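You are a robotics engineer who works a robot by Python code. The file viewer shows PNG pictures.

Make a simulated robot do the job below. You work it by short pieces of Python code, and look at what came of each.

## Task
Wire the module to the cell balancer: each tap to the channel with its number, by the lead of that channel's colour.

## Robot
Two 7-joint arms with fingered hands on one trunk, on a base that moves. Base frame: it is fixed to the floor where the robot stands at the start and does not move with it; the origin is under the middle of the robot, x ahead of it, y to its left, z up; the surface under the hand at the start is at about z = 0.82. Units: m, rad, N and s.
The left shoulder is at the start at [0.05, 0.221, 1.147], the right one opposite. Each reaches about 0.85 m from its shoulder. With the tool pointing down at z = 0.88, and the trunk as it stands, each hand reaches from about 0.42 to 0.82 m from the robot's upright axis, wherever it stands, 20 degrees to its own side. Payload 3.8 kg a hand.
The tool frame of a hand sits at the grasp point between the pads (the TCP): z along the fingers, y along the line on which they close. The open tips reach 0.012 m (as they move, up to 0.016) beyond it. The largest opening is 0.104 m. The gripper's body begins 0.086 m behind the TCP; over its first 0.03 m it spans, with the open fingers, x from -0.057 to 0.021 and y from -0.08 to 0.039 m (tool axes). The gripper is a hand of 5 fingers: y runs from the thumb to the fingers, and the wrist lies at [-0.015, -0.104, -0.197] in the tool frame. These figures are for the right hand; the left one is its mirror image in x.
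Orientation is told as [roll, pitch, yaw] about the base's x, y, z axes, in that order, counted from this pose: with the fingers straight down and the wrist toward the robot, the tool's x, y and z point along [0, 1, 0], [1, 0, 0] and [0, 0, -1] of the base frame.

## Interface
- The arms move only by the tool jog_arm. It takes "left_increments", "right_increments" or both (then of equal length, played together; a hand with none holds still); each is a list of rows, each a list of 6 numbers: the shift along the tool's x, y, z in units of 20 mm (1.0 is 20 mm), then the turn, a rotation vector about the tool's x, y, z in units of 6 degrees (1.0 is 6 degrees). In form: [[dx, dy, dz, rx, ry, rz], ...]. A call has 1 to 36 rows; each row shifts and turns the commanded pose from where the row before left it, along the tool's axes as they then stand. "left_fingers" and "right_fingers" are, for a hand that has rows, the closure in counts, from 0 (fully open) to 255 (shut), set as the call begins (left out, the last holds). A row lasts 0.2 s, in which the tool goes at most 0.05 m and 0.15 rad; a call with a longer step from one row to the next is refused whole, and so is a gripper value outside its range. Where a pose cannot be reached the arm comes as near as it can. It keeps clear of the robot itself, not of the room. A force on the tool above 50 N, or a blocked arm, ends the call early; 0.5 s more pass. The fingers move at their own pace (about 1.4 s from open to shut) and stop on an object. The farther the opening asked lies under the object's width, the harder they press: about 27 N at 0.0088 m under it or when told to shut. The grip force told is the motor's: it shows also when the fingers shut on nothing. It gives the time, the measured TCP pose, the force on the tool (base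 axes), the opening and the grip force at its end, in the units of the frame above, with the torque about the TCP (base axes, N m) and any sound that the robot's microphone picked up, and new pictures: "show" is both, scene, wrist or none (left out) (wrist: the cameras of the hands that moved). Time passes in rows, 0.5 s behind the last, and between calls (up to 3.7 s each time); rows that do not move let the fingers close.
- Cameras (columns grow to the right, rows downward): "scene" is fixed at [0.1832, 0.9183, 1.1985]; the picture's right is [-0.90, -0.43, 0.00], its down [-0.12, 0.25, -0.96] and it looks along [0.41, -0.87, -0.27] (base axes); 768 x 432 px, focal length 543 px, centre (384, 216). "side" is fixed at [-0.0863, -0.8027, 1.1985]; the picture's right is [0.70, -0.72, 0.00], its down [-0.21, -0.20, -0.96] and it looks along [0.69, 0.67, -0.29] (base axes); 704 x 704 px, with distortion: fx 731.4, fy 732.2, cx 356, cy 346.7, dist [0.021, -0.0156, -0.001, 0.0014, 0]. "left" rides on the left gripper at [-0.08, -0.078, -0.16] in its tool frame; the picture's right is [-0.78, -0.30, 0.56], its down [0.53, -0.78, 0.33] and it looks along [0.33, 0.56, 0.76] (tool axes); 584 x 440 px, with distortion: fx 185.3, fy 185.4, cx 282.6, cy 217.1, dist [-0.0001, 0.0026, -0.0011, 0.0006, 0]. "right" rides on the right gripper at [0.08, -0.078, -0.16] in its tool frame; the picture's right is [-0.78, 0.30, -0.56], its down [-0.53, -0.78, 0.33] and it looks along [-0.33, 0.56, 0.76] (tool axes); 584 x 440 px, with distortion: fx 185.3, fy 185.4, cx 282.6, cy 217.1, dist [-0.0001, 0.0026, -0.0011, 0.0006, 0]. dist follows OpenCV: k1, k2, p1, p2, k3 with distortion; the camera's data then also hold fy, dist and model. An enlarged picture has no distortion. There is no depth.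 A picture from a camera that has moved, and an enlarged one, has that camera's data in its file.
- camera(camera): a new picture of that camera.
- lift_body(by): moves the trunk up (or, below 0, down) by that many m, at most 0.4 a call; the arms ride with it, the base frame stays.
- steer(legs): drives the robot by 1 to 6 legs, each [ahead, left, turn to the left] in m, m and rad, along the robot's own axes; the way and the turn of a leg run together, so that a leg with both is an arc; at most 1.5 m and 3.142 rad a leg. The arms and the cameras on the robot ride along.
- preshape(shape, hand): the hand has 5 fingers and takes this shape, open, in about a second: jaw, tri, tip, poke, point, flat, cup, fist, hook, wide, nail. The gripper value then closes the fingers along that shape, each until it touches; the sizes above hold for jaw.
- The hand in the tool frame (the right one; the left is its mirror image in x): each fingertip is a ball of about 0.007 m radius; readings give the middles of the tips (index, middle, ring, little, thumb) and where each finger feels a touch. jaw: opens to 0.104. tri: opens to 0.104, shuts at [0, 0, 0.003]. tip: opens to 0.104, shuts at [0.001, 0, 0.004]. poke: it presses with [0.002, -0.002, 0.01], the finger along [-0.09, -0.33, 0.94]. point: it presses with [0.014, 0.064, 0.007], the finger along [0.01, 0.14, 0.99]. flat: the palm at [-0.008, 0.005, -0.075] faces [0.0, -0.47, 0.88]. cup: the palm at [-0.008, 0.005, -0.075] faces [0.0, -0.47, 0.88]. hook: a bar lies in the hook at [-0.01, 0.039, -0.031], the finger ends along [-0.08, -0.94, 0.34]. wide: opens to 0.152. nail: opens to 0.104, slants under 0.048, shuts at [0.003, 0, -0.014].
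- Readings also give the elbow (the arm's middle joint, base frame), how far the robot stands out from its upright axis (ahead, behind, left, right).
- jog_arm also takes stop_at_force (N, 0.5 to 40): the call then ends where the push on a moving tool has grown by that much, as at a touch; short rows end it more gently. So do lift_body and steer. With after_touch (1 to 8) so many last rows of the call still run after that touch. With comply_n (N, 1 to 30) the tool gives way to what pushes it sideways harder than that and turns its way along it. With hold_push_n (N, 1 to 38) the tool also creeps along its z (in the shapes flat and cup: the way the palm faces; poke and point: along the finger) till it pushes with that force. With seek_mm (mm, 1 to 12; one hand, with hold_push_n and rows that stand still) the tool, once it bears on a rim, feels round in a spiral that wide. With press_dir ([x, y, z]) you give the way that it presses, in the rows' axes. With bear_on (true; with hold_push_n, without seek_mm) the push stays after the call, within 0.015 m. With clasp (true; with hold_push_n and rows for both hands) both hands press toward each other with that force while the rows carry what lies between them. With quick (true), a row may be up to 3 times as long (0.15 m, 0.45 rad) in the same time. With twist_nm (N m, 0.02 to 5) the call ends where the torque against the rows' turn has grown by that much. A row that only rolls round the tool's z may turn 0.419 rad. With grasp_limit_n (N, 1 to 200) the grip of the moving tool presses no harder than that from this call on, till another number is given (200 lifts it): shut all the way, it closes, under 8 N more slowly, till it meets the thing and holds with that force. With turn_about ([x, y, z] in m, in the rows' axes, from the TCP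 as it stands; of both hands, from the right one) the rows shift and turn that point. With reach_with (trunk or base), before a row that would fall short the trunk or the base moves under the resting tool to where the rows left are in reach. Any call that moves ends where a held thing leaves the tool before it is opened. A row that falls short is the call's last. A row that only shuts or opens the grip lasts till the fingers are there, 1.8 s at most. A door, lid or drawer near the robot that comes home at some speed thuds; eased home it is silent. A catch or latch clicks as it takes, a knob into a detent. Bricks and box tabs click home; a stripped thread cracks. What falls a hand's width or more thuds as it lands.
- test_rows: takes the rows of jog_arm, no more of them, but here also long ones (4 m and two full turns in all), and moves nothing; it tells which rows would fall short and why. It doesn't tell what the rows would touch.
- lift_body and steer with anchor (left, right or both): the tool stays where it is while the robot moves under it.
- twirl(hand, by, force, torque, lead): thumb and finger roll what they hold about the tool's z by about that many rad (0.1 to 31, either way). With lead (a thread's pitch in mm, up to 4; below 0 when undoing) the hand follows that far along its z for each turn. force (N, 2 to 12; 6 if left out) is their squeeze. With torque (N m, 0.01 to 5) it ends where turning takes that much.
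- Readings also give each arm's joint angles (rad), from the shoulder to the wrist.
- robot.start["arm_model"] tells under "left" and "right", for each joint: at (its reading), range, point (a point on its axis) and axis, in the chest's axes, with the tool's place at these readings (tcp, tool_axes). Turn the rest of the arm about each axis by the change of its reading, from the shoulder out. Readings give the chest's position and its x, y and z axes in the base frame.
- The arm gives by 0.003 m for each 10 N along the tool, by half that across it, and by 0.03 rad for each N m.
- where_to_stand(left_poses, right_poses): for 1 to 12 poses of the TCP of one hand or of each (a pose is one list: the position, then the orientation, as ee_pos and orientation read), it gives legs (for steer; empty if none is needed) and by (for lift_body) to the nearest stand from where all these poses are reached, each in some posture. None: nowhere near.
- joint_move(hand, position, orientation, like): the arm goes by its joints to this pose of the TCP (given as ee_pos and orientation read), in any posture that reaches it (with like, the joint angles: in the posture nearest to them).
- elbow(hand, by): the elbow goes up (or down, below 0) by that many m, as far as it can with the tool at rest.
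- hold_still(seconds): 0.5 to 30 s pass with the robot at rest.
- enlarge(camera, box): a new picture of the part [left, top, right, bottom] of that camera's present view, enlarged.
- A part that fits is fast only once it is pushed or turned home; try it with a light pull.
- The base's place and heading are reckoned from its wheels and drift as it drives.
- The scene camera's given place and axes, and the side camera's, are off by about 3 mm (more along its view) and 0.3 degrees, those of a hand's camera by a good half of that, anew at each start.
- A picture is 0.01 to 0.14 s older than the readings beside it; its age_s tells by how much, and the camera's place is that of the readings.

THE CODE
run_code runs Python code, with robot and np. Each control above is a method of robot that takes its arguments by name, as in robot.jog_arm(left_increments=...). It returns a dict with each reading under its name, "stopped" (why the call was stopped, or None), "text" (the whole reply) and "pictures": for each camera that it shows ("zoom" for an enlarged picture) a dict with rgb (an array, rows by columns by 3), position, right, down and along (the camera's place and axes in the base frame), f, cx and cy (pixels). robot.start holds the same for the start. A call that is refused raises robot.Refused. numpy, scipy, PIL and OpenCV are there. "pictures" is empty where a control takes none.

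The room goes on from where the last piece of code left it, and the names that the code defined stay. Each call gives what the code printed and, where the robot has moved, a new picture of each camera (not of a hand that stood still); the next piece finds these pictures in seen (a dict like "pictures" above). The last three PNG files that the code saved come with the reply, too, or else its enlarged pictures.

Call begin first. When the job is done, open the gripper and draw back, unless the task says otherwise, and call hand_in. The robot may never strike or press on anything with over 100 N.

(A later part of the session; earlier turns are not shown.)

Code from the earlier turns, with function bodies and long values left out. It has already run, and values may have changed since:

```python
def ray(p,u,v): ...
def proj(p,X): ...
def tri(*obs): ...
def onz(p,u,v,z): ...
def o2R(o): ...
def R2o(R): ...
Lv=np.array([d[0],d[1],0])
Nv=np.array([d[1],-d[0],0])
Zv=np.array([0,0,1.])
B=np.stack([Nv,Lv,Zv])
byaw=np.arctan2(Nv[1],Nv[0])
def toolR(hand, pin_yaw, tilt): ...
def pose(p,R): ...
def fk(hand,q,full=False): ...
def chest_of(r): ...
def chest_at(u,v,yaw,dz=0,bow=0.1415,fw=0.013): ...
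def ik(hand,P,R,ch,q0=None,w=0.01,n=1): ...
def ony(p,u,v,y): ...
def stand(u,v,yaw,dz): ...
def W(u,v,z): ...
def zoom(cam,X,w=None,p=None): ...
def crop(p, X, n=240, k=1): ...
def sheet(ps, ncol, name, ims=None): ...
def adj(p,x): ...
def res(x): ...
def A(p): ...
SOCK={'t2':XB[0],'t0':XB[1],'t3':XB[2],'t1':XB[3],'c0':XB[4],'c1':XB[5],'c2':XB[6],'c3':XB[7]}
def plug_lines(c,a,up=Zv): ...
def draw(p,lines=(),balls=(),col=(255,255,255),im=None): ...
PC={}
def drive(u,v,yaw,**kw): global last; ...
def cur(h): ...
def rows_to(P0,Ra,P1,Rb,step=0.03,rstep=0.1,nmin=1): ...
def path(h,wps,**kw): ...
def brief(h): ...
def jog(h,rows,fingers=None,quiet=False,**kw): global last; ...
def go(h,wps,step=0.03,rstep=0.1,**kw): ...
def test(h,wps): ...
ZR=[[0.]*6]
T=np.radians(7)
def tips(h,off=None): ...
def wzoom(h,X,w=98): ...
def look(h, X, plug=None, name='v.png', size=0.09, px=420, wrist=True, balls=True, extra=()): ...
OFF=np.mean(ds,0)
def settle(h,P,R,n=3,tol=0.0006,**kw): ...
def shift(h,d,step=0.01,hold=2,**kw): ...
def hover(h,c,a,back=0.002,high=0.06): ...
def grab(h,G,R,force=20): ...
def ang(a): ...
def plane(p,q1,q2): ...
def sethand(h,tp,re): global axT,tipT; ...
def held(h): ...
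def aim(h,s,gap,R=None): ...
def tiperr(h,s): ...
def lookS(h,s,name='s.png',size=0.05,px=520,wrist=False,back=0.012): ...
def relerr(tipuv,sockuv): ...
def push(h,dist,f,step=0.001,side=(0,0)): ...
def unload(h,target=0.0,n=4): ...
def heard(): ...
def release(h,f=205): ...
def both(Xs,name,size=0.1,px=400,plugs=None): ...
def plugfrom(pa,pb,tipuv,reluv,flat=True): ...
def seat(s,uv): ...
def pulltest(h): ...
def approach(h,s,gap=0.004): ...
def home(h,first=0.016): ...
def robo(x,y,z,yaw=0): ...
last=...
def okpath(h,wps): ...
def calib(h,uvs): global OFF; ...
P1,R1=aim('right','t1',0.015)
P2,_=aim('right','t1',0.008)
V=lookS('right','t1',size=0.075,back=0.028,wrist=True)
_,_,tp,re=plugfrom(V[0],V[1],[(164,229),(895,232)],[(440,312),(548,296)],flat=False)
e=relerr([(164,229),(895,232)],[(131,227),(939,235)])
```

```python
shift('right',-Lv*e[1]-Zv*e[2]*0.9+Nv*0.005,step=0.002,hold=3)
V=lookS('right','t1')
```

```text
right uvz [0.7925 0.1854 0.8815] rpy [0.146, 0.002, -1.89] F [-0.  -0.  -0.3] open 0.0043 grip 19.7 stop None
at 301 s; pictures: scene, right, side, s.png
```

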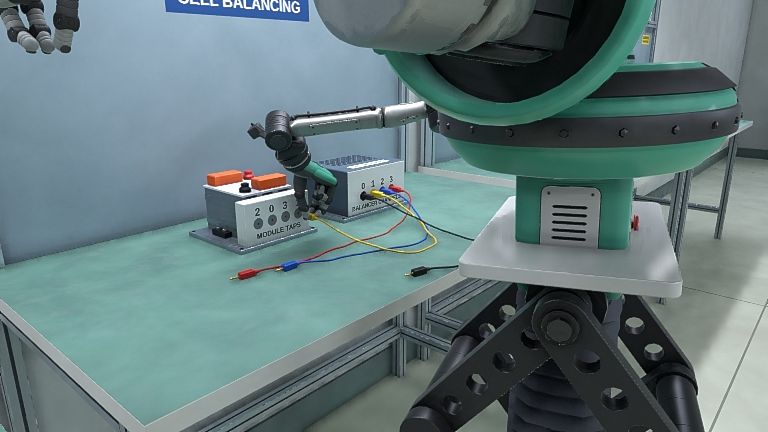

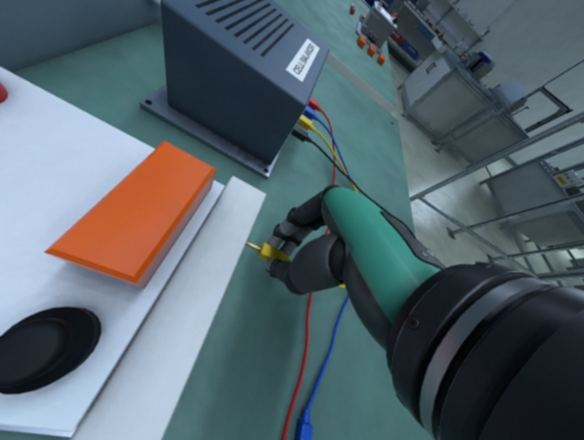

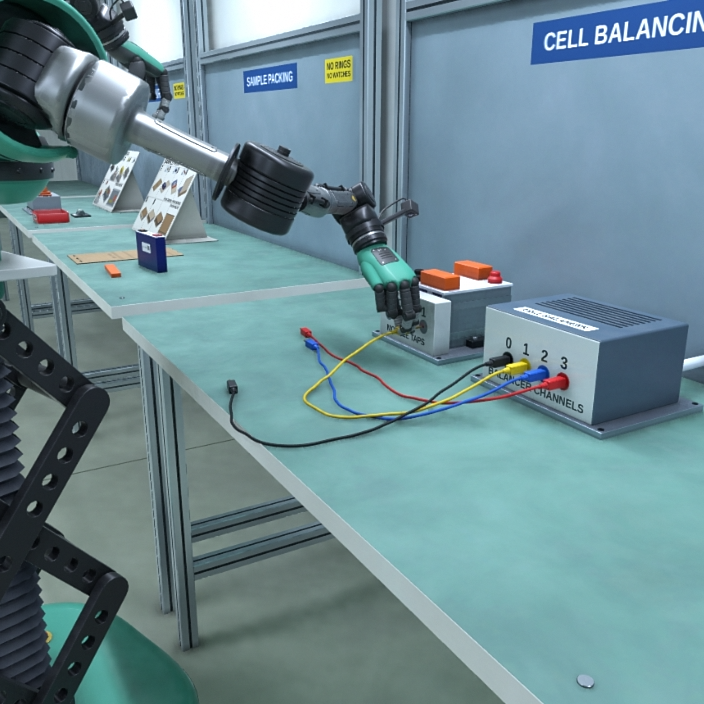

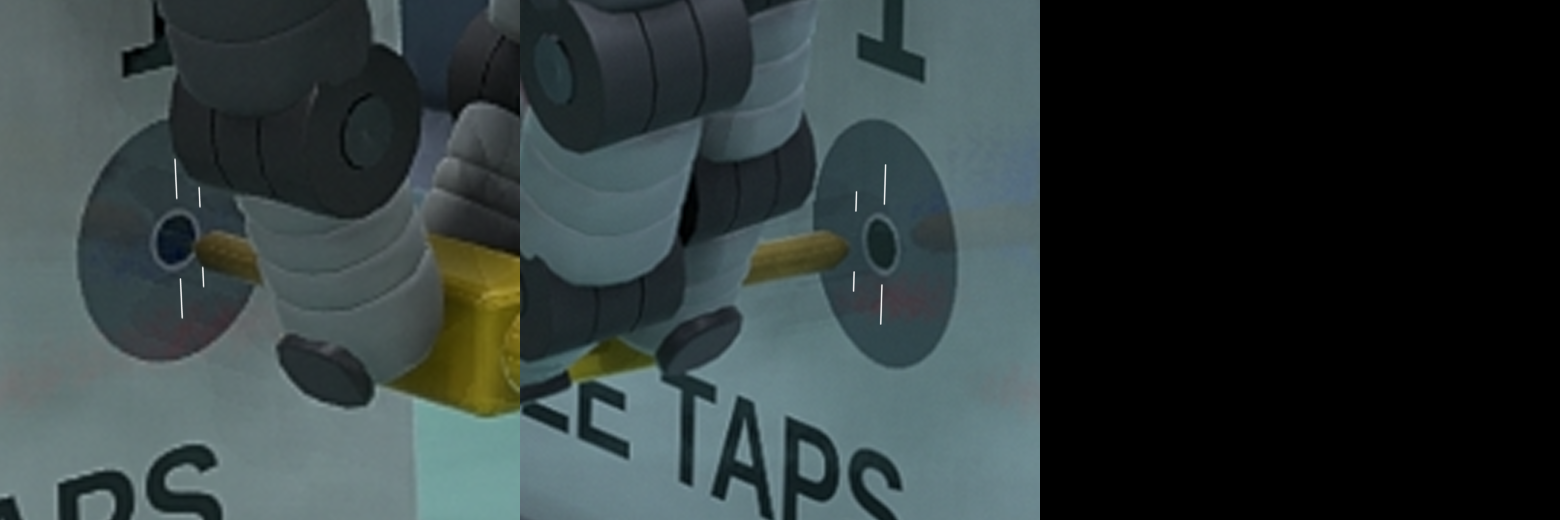

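```python
e=relerr([(195,248),(850,246)],[(176,239),(882,244)])
Pst,_=cur('right')
push('right',-e[0]+0.005,4,side=(-e[1]*0.7,-e[2]*0.7))
V=lookS('right','t1')
```

```text
seen tip - socket (mm) [-3.4  0.6 -0. ] [0.0002, 0.0002] [0.0, 0.0]
right uvz [0.8013 0.1839 0.8807] rpy [0.146, 0.002, -1.89] F [ 0.  -0.1  0.2] open 0.0043 grip 20.5 stop None
moved (mm) [ 8.8 -1.5 -0.8] []
at 304 s; pictures: scene, right, side, s.png
```

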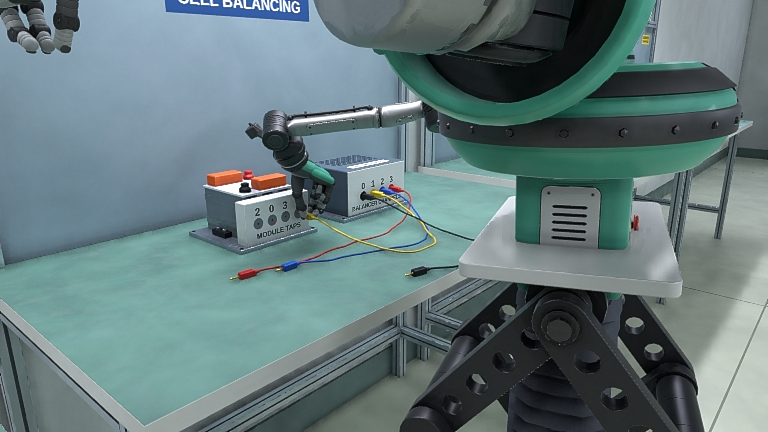

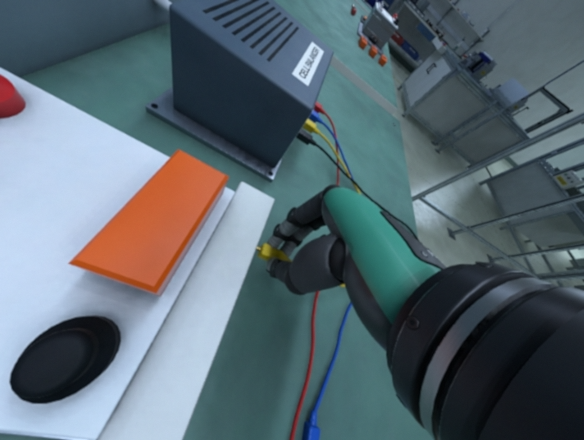

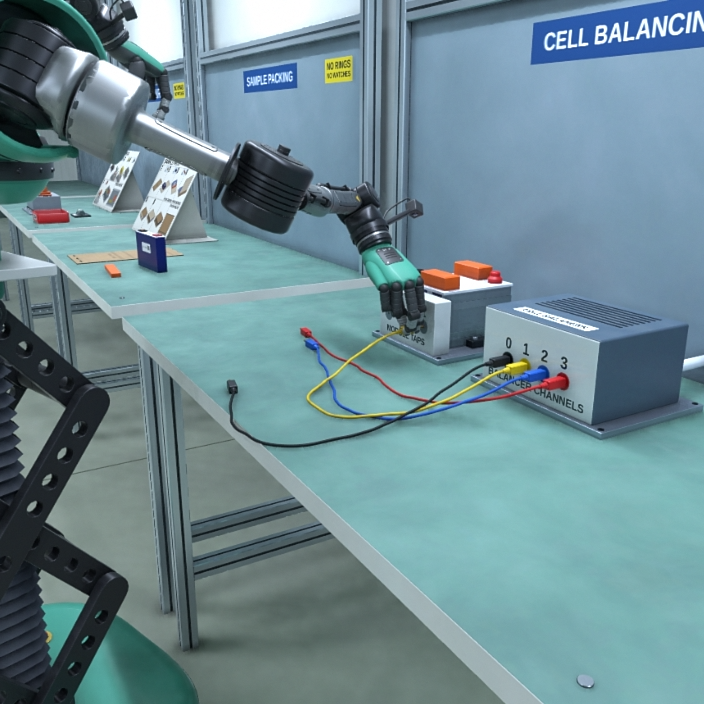

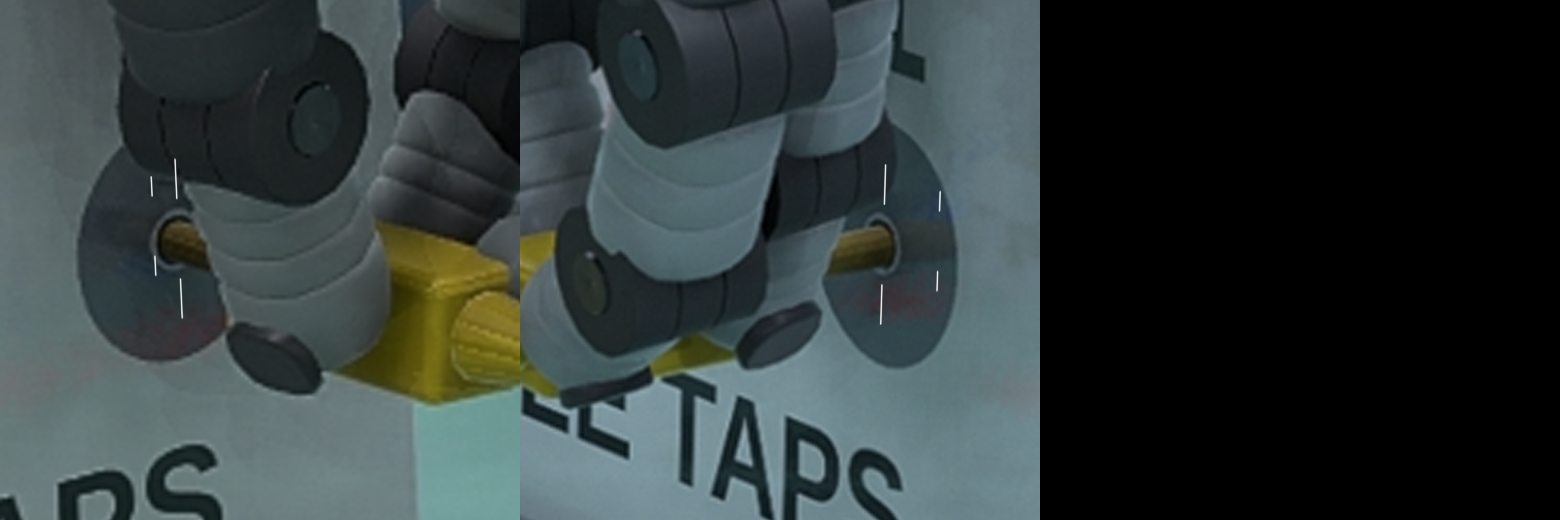

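```python
ok=home('right')
V=lookS('right','t1',size=0.07,back=0.02)
if ok:
    pulltest('right');release('right',f=208)
    V=both([SOCK['t1']-Nv*0.02,PC['redL'][0]],'v.png',size=0.09,plugs=[(SOCK['t1']-Nv*0.015,Nv),PC['redL']])
```

```text
right uvz [0.8105 0.1846 0.8823] rpy [0.142, -0.001, -1.888] F [-5.5  1.7  0.9] open 0.0043 grip 20.2 stop stopped in row 16 (right hand): the force on the tool changed by as much as was asked; the commanded pose now lies on the row's line, as far along as the tool got
moved (mm) [18.  -0.8  0.8] []
right uvz [0.8124 0.1835 0.8812] rpy [0.141, -0.001, -1.887] F [-8.1  0.8  1.7] open 0.0037 grip 19.8 stop None
moved (mm) [20.  -1.9 -0.3] []
[[0.0074, 0.005, 0.0046], [-0.0101, 0.0056, 0.0039], None, None, [-0.0009, -0.0081, 0.0034]]
right uvz [0.8155 0.1843 0.8819] rpy [0.141, 0.0, -1.887] F [-8.7  2.5  0.2] open 0.0038 grip 20.0 stop None
moved (mm) [23.1 -1.1  0.4] []
[[0.0054, 0.0052, 0.0042], [-0.0097, 0.0062, 0.004], None, None, [-0.0012, -0.0084, 0.0032]]
right uvz [0.8171 0.1843 0.8818] rpy [0.14, 0.0, -1.889] F [-10.3   1.6   0.1] open 0.0038 grip 19.5 stop None
moved (mm) [24.6 -1.   0.3] []
[[0.0073, 0.0049, 0.0037], [-0.0105, 0.0064, 0.0038], None, None, [-0.002, -0.0085, 0.0031]]
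right uvz [0.8172 0.1844 0.8818] rpy [0.142, 0.0, -1.889] F [-10.6   1.7   0.3] open 0.0038 grip 20.3 stop None
NO SNAP [] [[0.0063, 0.0048, 0.0049], [-0.0098, 0.005, 0.0043], None, None, [-0.0021, -0.0082, 0.0032]]
at 312 s; pictures: scene, right, side, s.png
```

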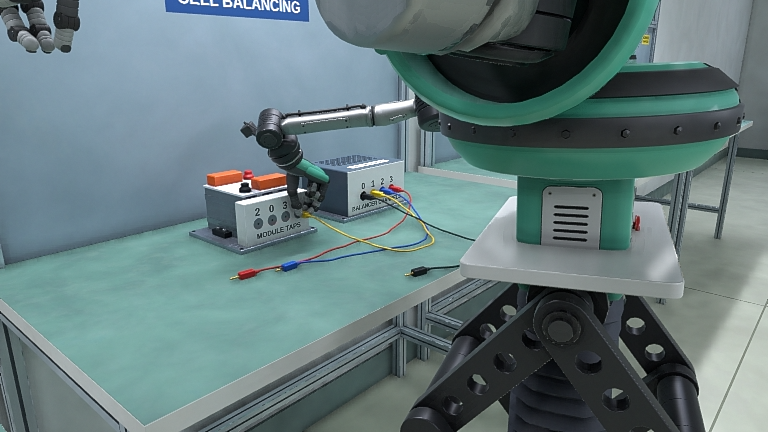

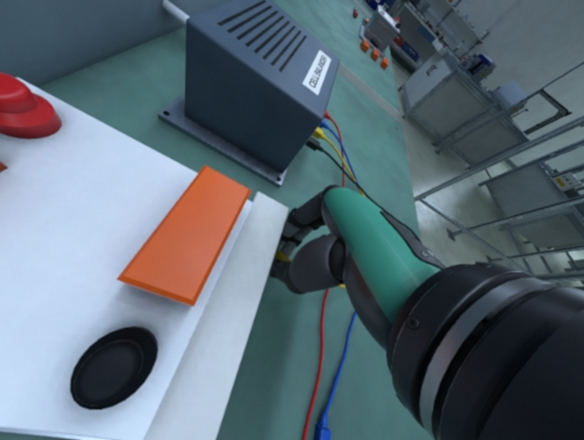

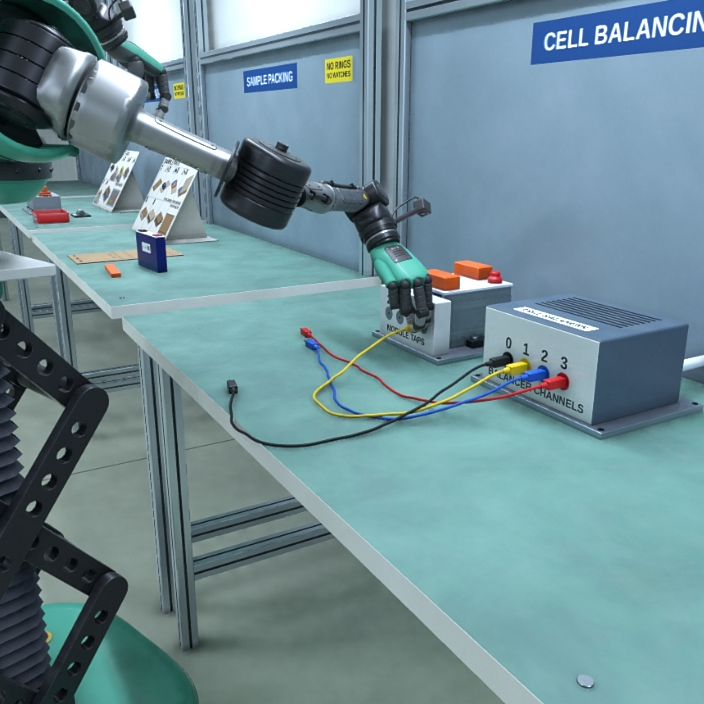

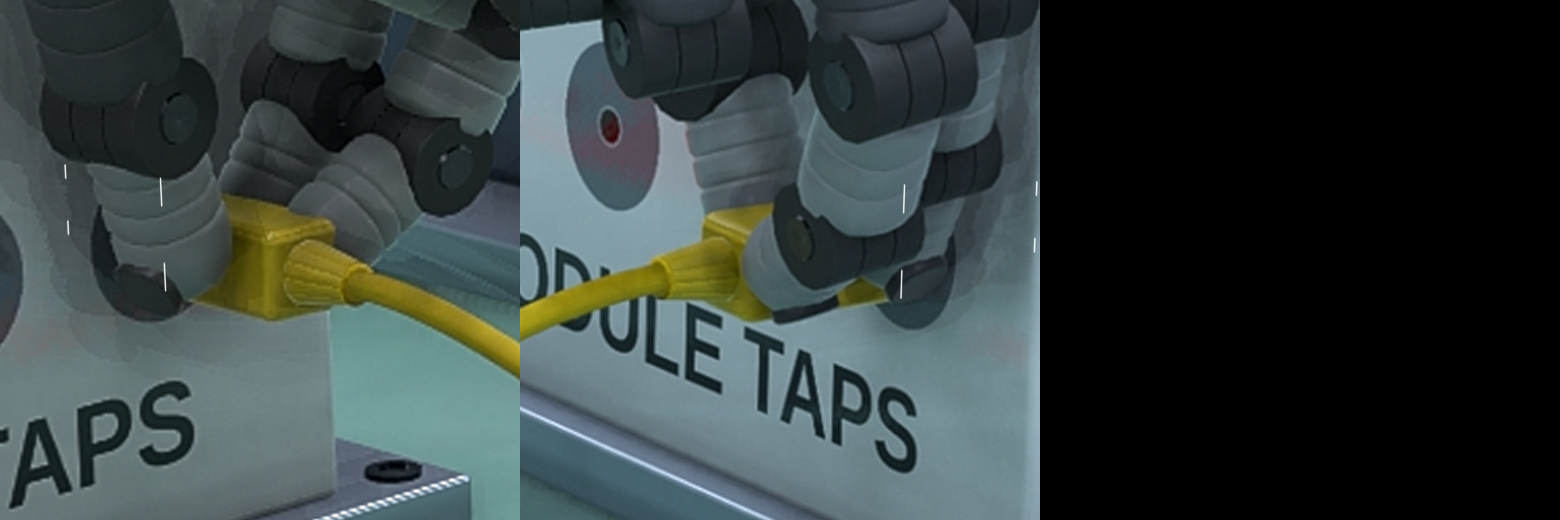

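```python
seat('t1',[(360,286),(660,280)])
print(last['text'])
```

```text
cord end - socket (mm) [-39.6  -0.3  -0. ] [0.0, 0.0]
clock: 312.2
left_ee_pos: [0.7225, 0.5558, 1.2204]
left_orientation: [0.0, -0.002, 0.049]
left_wrist_force: [-0.3, 1.1, -0.3]
left_mean force: [-0.18, 0.07, 0.21]
left_torque: [0.0, 0.02, -0.04]
left_opening: 0.0208
left_grip_force: 0.2
left_shape: tri
left_fingertips: [[-0.0088, 0.0157, 0.0038], [0.0089, 0.017, 0.0023], [0.0256, -0.0071, -0.0546], [0.0363, -0.0084, -0.0631], [-0.0005, -0.0166, 0.0021]]
left_joint angles: [1.766, 1.107, -1.229, 2.039, 1.325, -1.574, 0.897]
left_elbow: [0.4238, 0.7902, 1.2839]
right_ee_pos: [0.8365, -0.045, 0.8818]
right_orientation: [0.142, 0.0, -1.889]
right_wrist_force: [-9.4, 5.0, -0.2]
right_mean force: [-9.75, 4.54, 0.29]
right_torque: [0.01, 0.04, 0.04]
right_opening: 0.0038
right_grip_force: 20.3
right_shape: tri
right_fingertips: [[0.0059, 0.0084, 0.0041], [-0.0105, 0.0078, 0.0044], [-0.0251, -0.0042, -0.0651], [-0.0368, -0.006, -0.0717], [-0.0021, -0.0129, 0.003]]
right_touch: [[0.0063, 0.0048, 0.0049], [-0.0098, 0.005, 0.0043], -, -, [-0.0021, -0.0082, 0.0032]]
right_joint angles: [1.045, 0.634, -1.11, 1.103, 0.567, -1.805, 2.337]
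right_elbow: [0.5238, -0.0468, 1.1281]
right joints allow a turn about the tool's z of: [0.698, -2.094]
trunk travel left (down, up): [-0.325, 0.131]
robot x, y, heading: [0.2701, 0.3142, 0.045]
stands out: [0.602, 0.374, 0.543, 0.446]
chest position: [0.2493, 0.3164, 1.2535]
chest axes: [[0.998, 0.0446, -0.0458], [-0.0447, 0.999, -0.0007], [0.0457, 0.0028, 0.999]]
at 312 s; pictures: none, as the robot has not moved
```

```python
SND=[]
_jog=jog
def jog(h,rows,fingers=None,quiet=False,**kw):
    global last
    for i in range(0,len(rows),36):
        k={h+'_increments':rows[i:i+36]}
        if fingers is not None:k[h+'_fingers']=int(fingers)
        last=robot.jog_arm(**k,**kw)
        if heard():SND.append((last['clock'],heard()));print('SOUND',SND[-1])
        if last['stopped']:break
    if not quiet:brief(h)
    return last
push('right',0.003,5);jog('right',ZR*3)
Va=lookS('right','t1',size=0.07,back=0.02,name='a.png')
jog('right',ZR*2,quiet=True);F=np.array(last['right_mean force'])@Nv
shift('right',-Nv*0.004,step=0.0005,hold=3)
F=np.array(last['right_mean force'])@Nv
shift('right',-Nv*min(0.006,0.00055*(4-F)),step=0.0005,hold=0,stop_at_force=float(max(1.5,4-F)),quiet=True);jog('right',ZR*3)
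V=lookS('right','t1',size=0.07,back=0.02,name='b.png')
```

```text
right uvz [0.8173 0.1845 0.8815] rpy [0.136, 0.002, -1.885] F [-7.9  1.3  1.2] open 0.0038 grip 20.4 stop stopped in row 3 (right hand): the force on the tool changed by as much as was asked; the commanded pose now lies on the row's line, as far along as the tool got
moved (mm) [24.9 -0.9  0. ] []
right uvz [0.8172 0.1846 0.8816] rpy [0.147, -0.001, -1.885] F [-6.8  1.3  0.3] open 0.0038 grip 20.7 stop None
right uvz [0.8158 0.1843 0.8819] rpy [0.149, -0.001, -1.885] F [-0.8  1.7 -0.4] open 0.0039 grip 20.6 stop None
right uvz [0.815  0.1837 0.8825] rpy [0.147, 0.0, -1.885] F [-1.1  2.9 -1.5] open 0.0035 grip 20.2 stop None
at 320 s; pictures: scene, side, a.png, b.png
```

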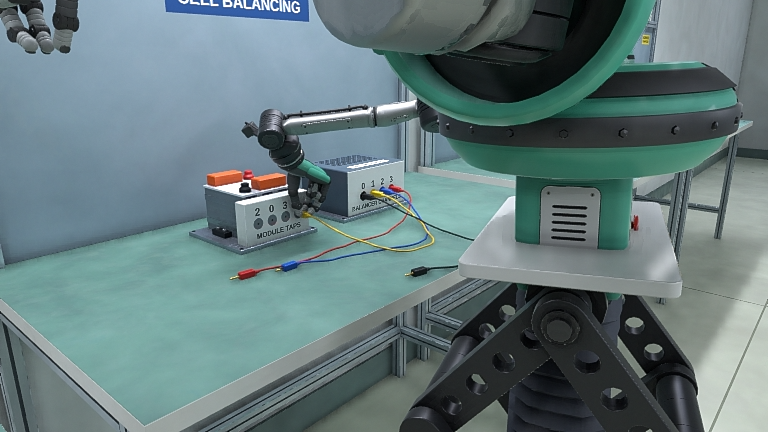

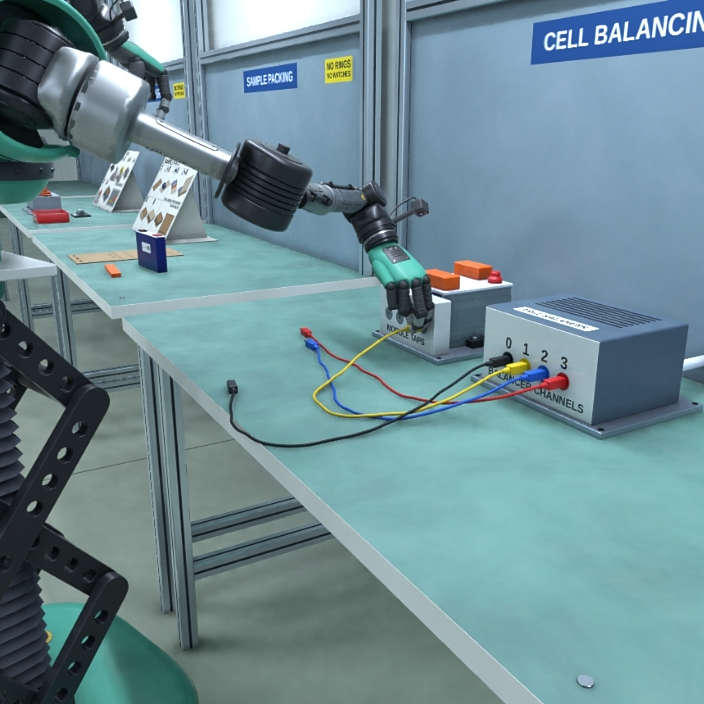

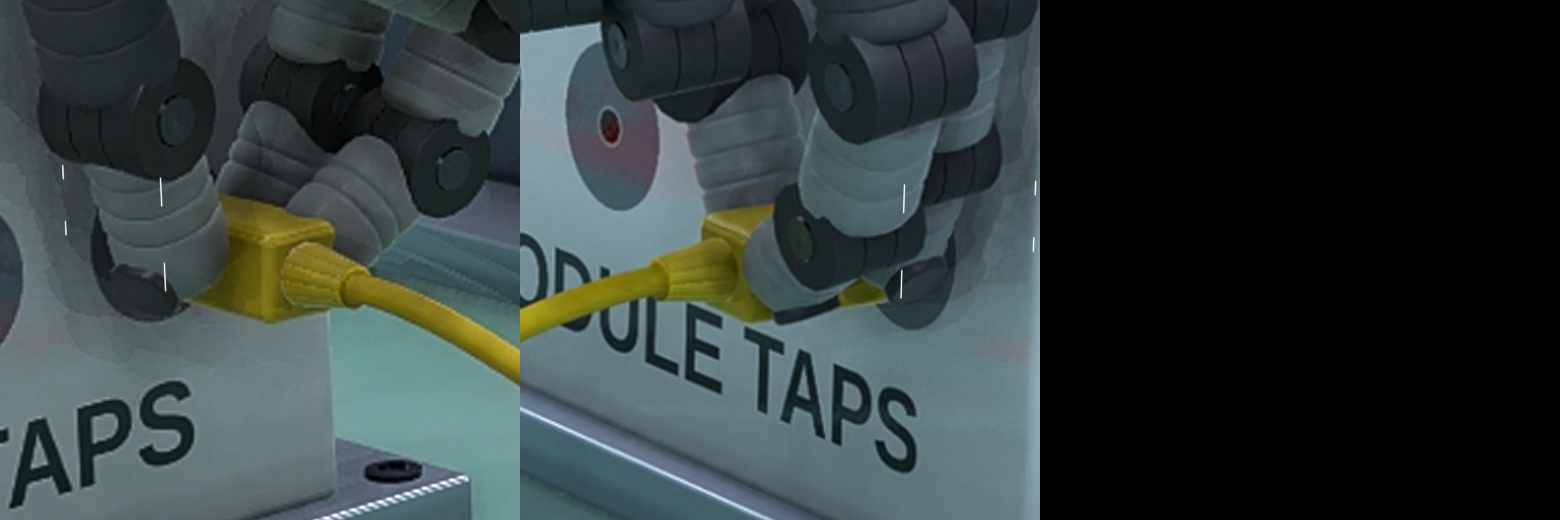

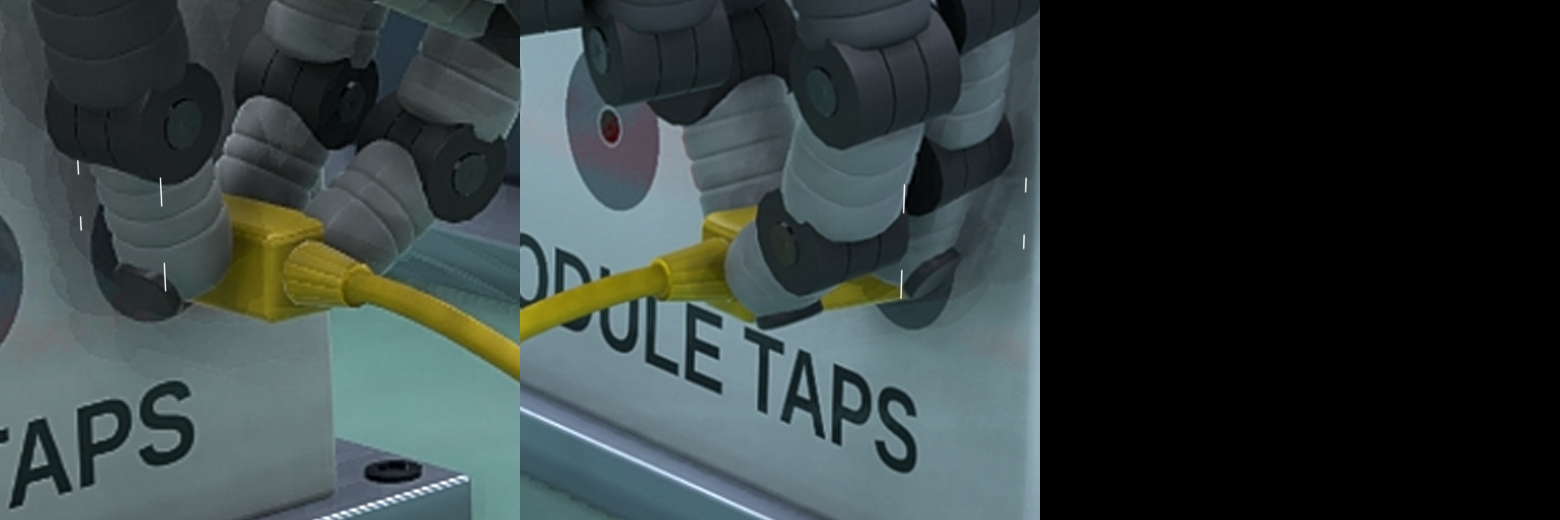

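```python
jog('right',ZR*4,fingers=208)
shift('right',-Nv*0.003+Zv*0.004,hold=0,quiet=True)
shift('right',-Nv*0.012+Zv*0.04,step=0.006,hold=0,stop_at_force=4)
shift('right',-Nv*0.04+Zv*0.04,step=0.015,hold=0)
V=both([SOCK['t1']-Nv*0.02,PC['redL'][0]],'v.png',size=0.08,px=460,plugs=[(SOCK['t1']-Nv*0.015,Nv),PC['redL']])
```

```text
right uvz [0.8132 0.1845 0.8829] rpy [0.149, -0.001, -1.887] F [-0.1  0.7 -0.2] open 0.0188 grip 0.1 stop None
right uvz [0.798  0.1837 0.9252] rpy [0.151, -0.003, -1.886] F [-0.1  0.5  0.2] open 0.0188 grip 0.0 stop None
right uvz [0.7579 0.1844 0.9665] rpy [0.149, -0.002, -1.89] F [-0.   0.4  0.7] open 0.0188 grip 0.0 stop None
at 325 s; pictures: scene, right, side, v.png
```

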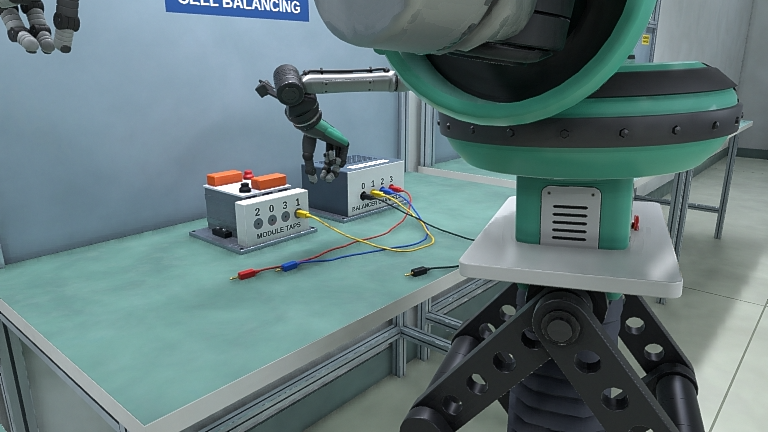

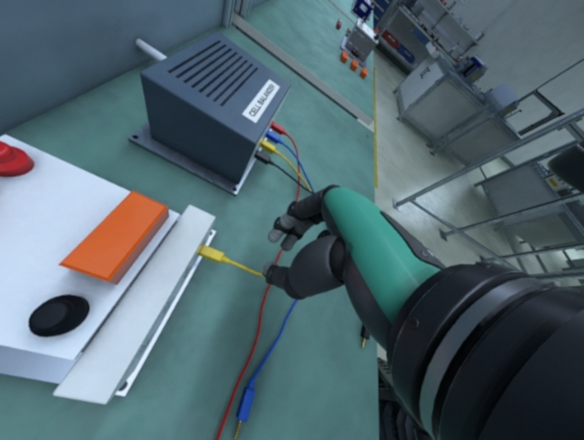

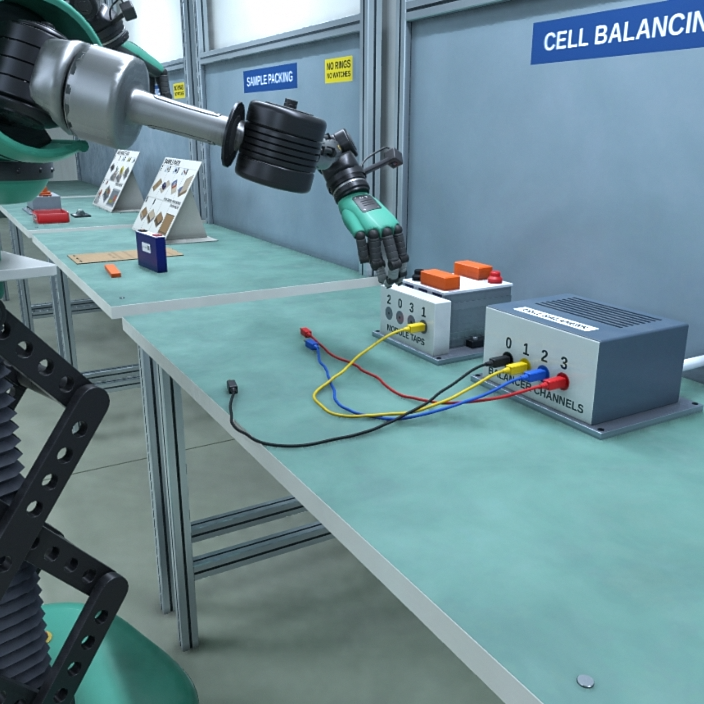

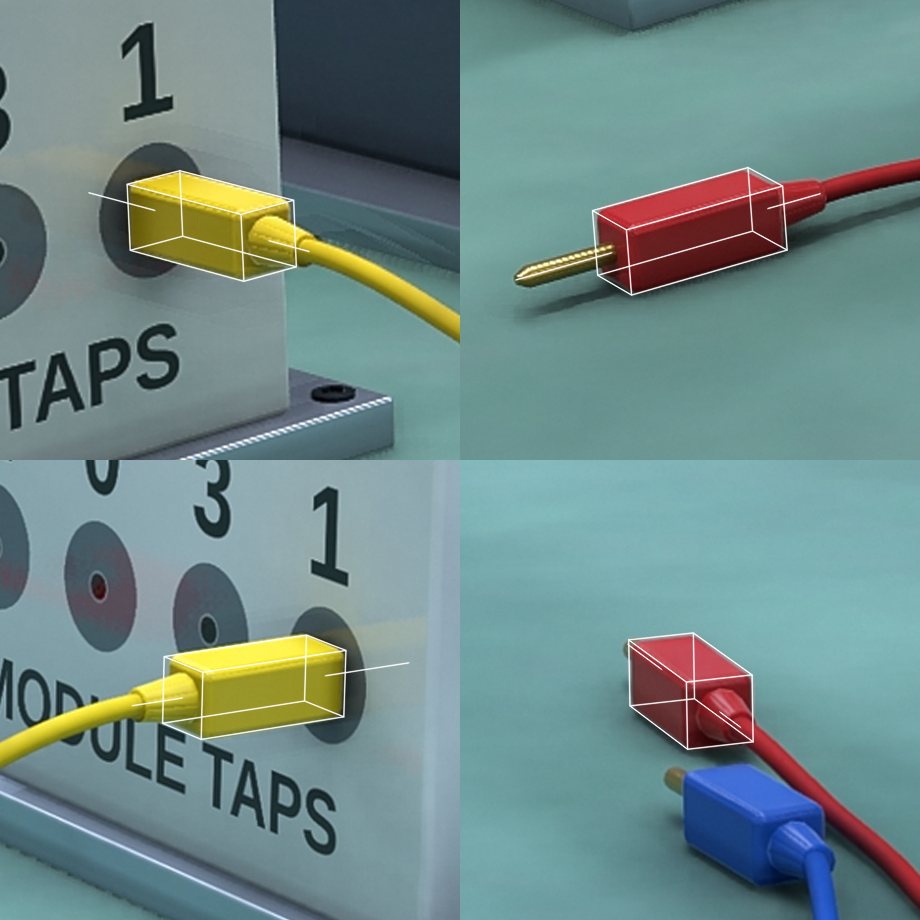

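```python
c,a=PC['redL'];R=toolR('right',np.arctan2(a[1],a[0]),T);G=c-a*0.0015-OFF
wps=[(W(0.72,0.33,0.96),toolR('right',byaw+np.radians(55),T)),(G+Zv*0.06,R),(G+Zv*0.03,R)]
if okpath('right',wps+[(G+Zv*0.006,R)]):
    go('right',wps,step=0.02,rstep=0.09,fingers=203);jog('right',ZR*2)
    jog('right',path('right',[(G+Zv*0.016,R)],step=0.005)+ZR*3)
    print('err',B@(cur('right')[0]-G),last['right_joint angles'])
    V=look('right',c+Zv*0.012,(c,a),name='a.png')
```

```text
every row is in reach
right uvz [0.7185 0.4041 0.8589] rpy [0.124, -0.001, -0.388] F [0.1 0.4 0.6] open 0.0205 grip 0.0 stop None
right uvz [0.7184 0.4039 0.8591] rpy [0.125, 0.001, -0.39] F [-0.   0.3  0. ] open 0.0205 grip 0.0 stop None
right uvz [0.7205 0.4072 0.8434] rpy [0.123, 0.001, -0.381] F [ 0.1  0.1 -0.3] open 0.0205 grip 0.1 stop None
err [0.0003 0.0021 0.0158] [1.112, 0.716, -1.559, 1.679, 0.463, -1.183, 1.716]
at 332 s; pictures: scene, right, side, a.png
```

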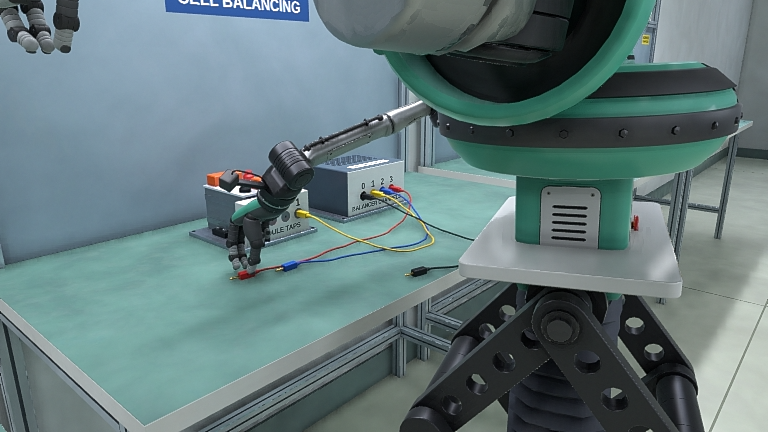

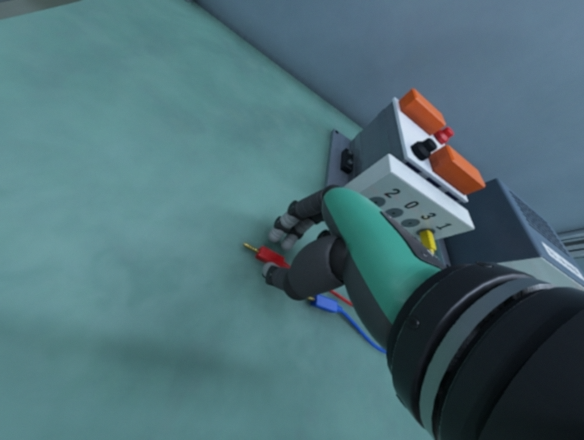

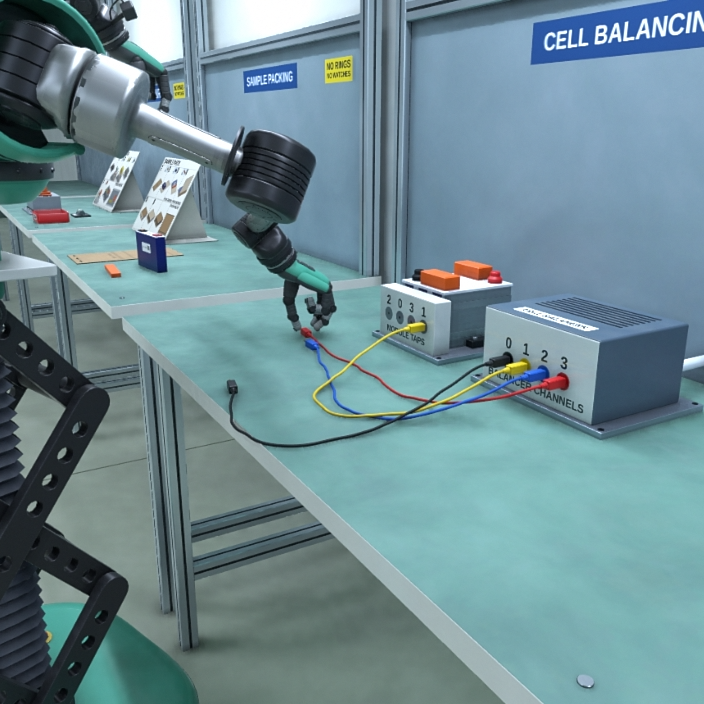

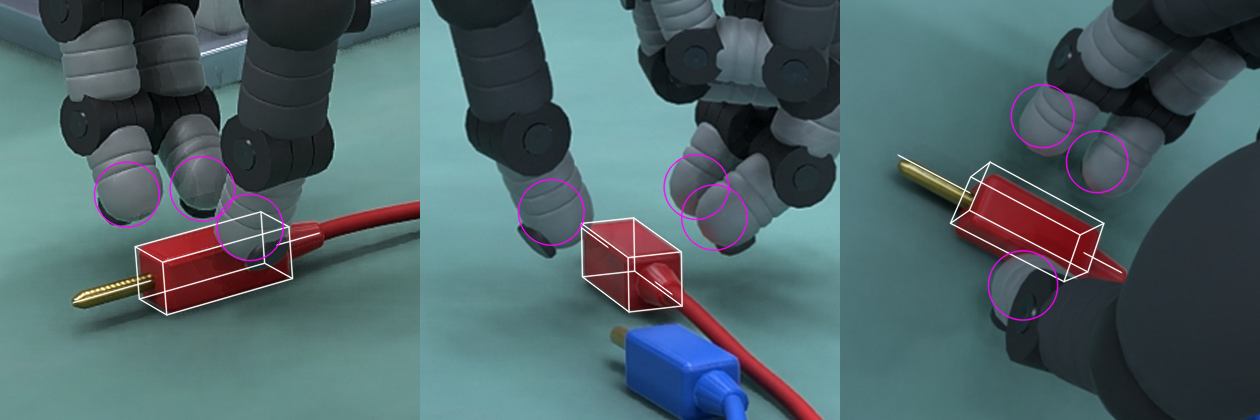

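```python
grab('right',cur('right')[0]-a*0.0015,R)
Ri=toolR('right',byaw-np.radians(1),T)
pre=SOCK['t3']-OFF-Nv*0.06+Zv*0.025
wps=[(W(0.725,0.38,0.90),toolR('right',byaw+np.radians(70),T)),(W(0.745,0.29,0.925),toolR('right',byaw+np.radians(35),T)),(pre+Zv*0.01-Nv*0.005,toolR('right',byaw+np.radians(8),T)),(pre,Ri)]
if okpath('right',wps+[(pre+Nv*0.05-Zv*0.02,Ri)]):
    go('right',wps,step=0.008,rstep=0.06);jog('right',ZR*3)
    print(last['right_joint angles'],last.get('right_touch'))
    V=look('right',cur('right')[0]+OFF+Nv*0.005,None,name='b.png',balls=False,size=0.07,px=520)
```

```text
right uvz [0.7214 0.4049 0.8333] rpy [0.121, 0.0, -0.381] F [-0.6 -0.3  2.9] open 0.0208 grip 0.0 stop stopped in row 12 (right hand): the force on the tool changed by as much as was asked; the commanded pose now lies on the row's line, as far along as the tool got
[None, [-0.0135, 0.0152, 0.0124], None, None, None] err [ 0.0011 -0.0007 -0.0101]
right uvz [0.7214 0.4048 0.8331] rpy [0.121, 0.001, -0.381] F [0.2 0.  1.2] open 0.0075 grip 20.0 stop None
right uvz [0.7215 0.4038 0.8653] rpy [0.123, 0.001, -0.381] F [-0.   0.3  0. ] open 0.0073 grip 19.8 stop None
[[0.0085, 0.0102, 0.0043], [-0.0091, 0.0109, 0.004], [-0.0247, -0.0052, -0.0646], [-0.0371, -0.0054, -0.0706], [0.0003, -0.0122, 0.0017]] [[0.0089, 0.0057, 0.0036], [-0.0097, 0.0061, 0.0027], None, None, [-0.0001, -0.0073, 0.0022]]
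every row is in reach
right uvz [0.7711 0.2245 0.8993] rpy [0.124, 0.0, -1.873] F [-0.5 -0.4 -0.2] open 0.0079 grip 20.3 stop None
right uvz [0.771  0.2242 0.8994] rpy [0.123, 0.0, -1.869] F [ 0.  -0.1 -0. ] open 0.0079 grip 19.8 stop None
[1.11, 0.702, -1.265, 1.356, 0.733, -1.92, 2.513] [[0.007, 0.0046, 0.0041], [-0.0085, 0.0067, 0.0024], None, None, [-0.0007, -0.0071, 0.0029]]
at 347 s; pictures: scene, right, side, b.png
```

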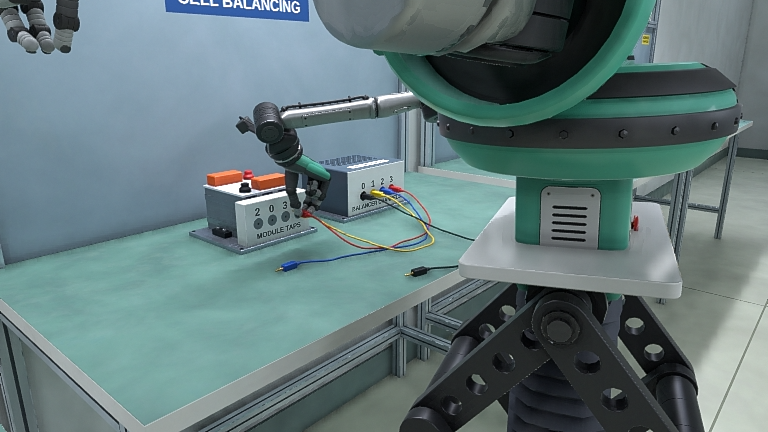

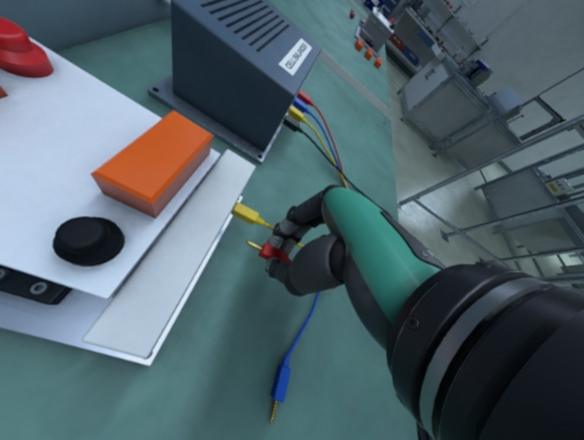

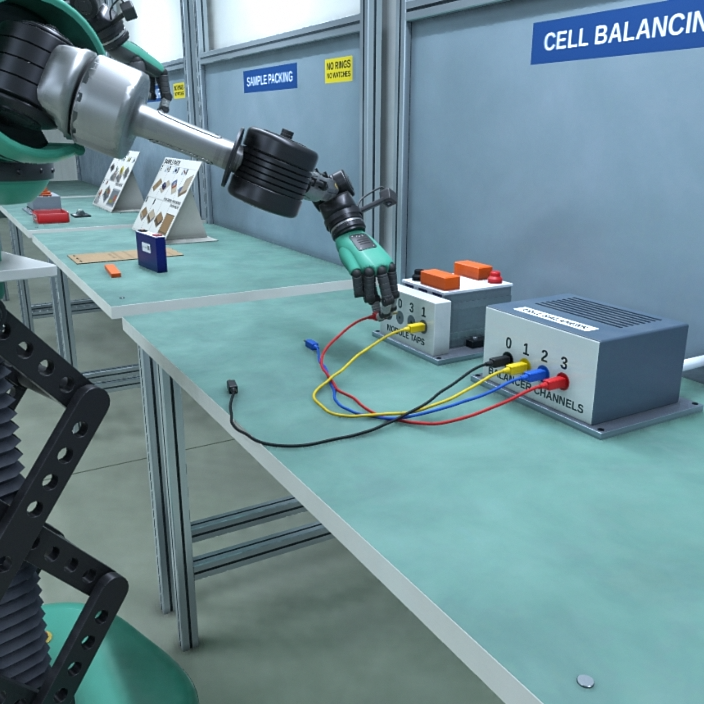

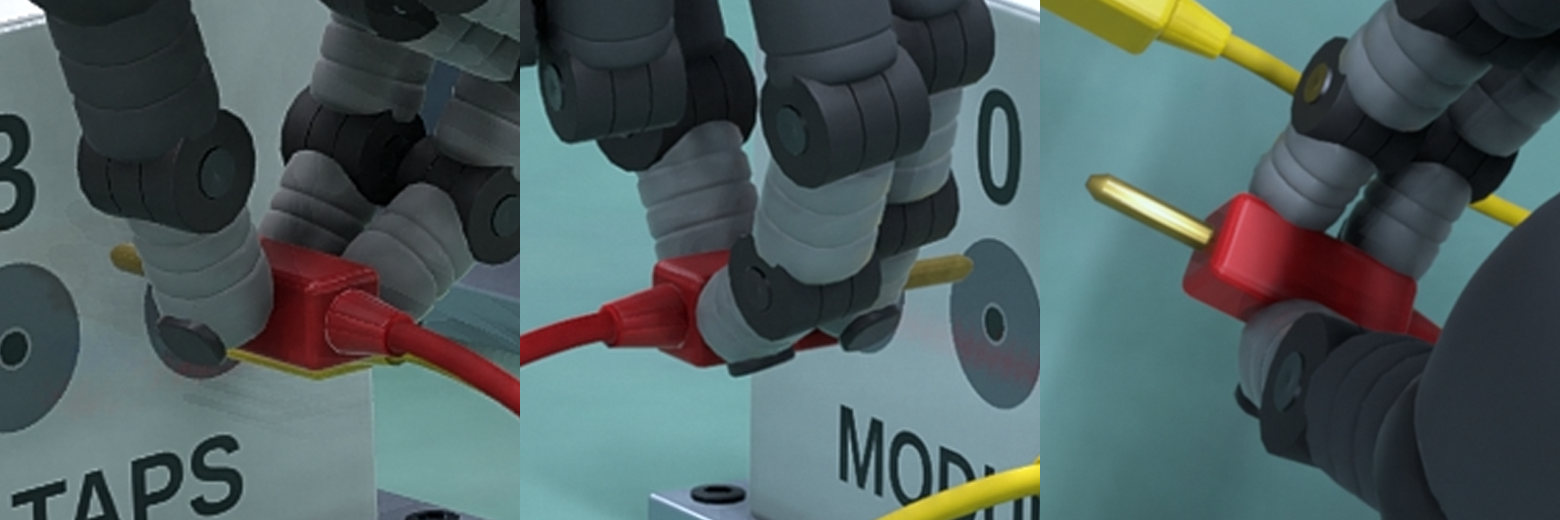

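```python
_,_,tp,re=plugfrom(V[0],V[1],[(111,255),(973,264)],[(402,333),(610,326)],flat=False)
sethand('right',tp,re)
approach('right','t3',gap=0.005);V=lookS('right','t3')
```

```text
tip [0.8042 0.2213 0.8954] [0.0002, 0.0002] rel [0.7459 0.2201 0.8945] [0.0, 0.0] len 0.0583 yaw,pitch [1.1 0.9]
in hand [ 0.0353 -0.0011  0.0089] [ 0.9933 -0.0426  0.1075]
right uvz [0.7936 0.2202 0.8813] rpy [0.111, -0.001, -1.886] F [ 0.2 -0.4 -0. ] open 0.0068 grip 20.3 stop None
tip - socket (mm) [-3.4 -1.8  0.3] yaw,pitch [0.2 0.2]
[1.115, 0.625, -1.267, 1.175, 0.71, -1.85, 2.454]
at 350 s; pictures: scene, right, side, s.png
```

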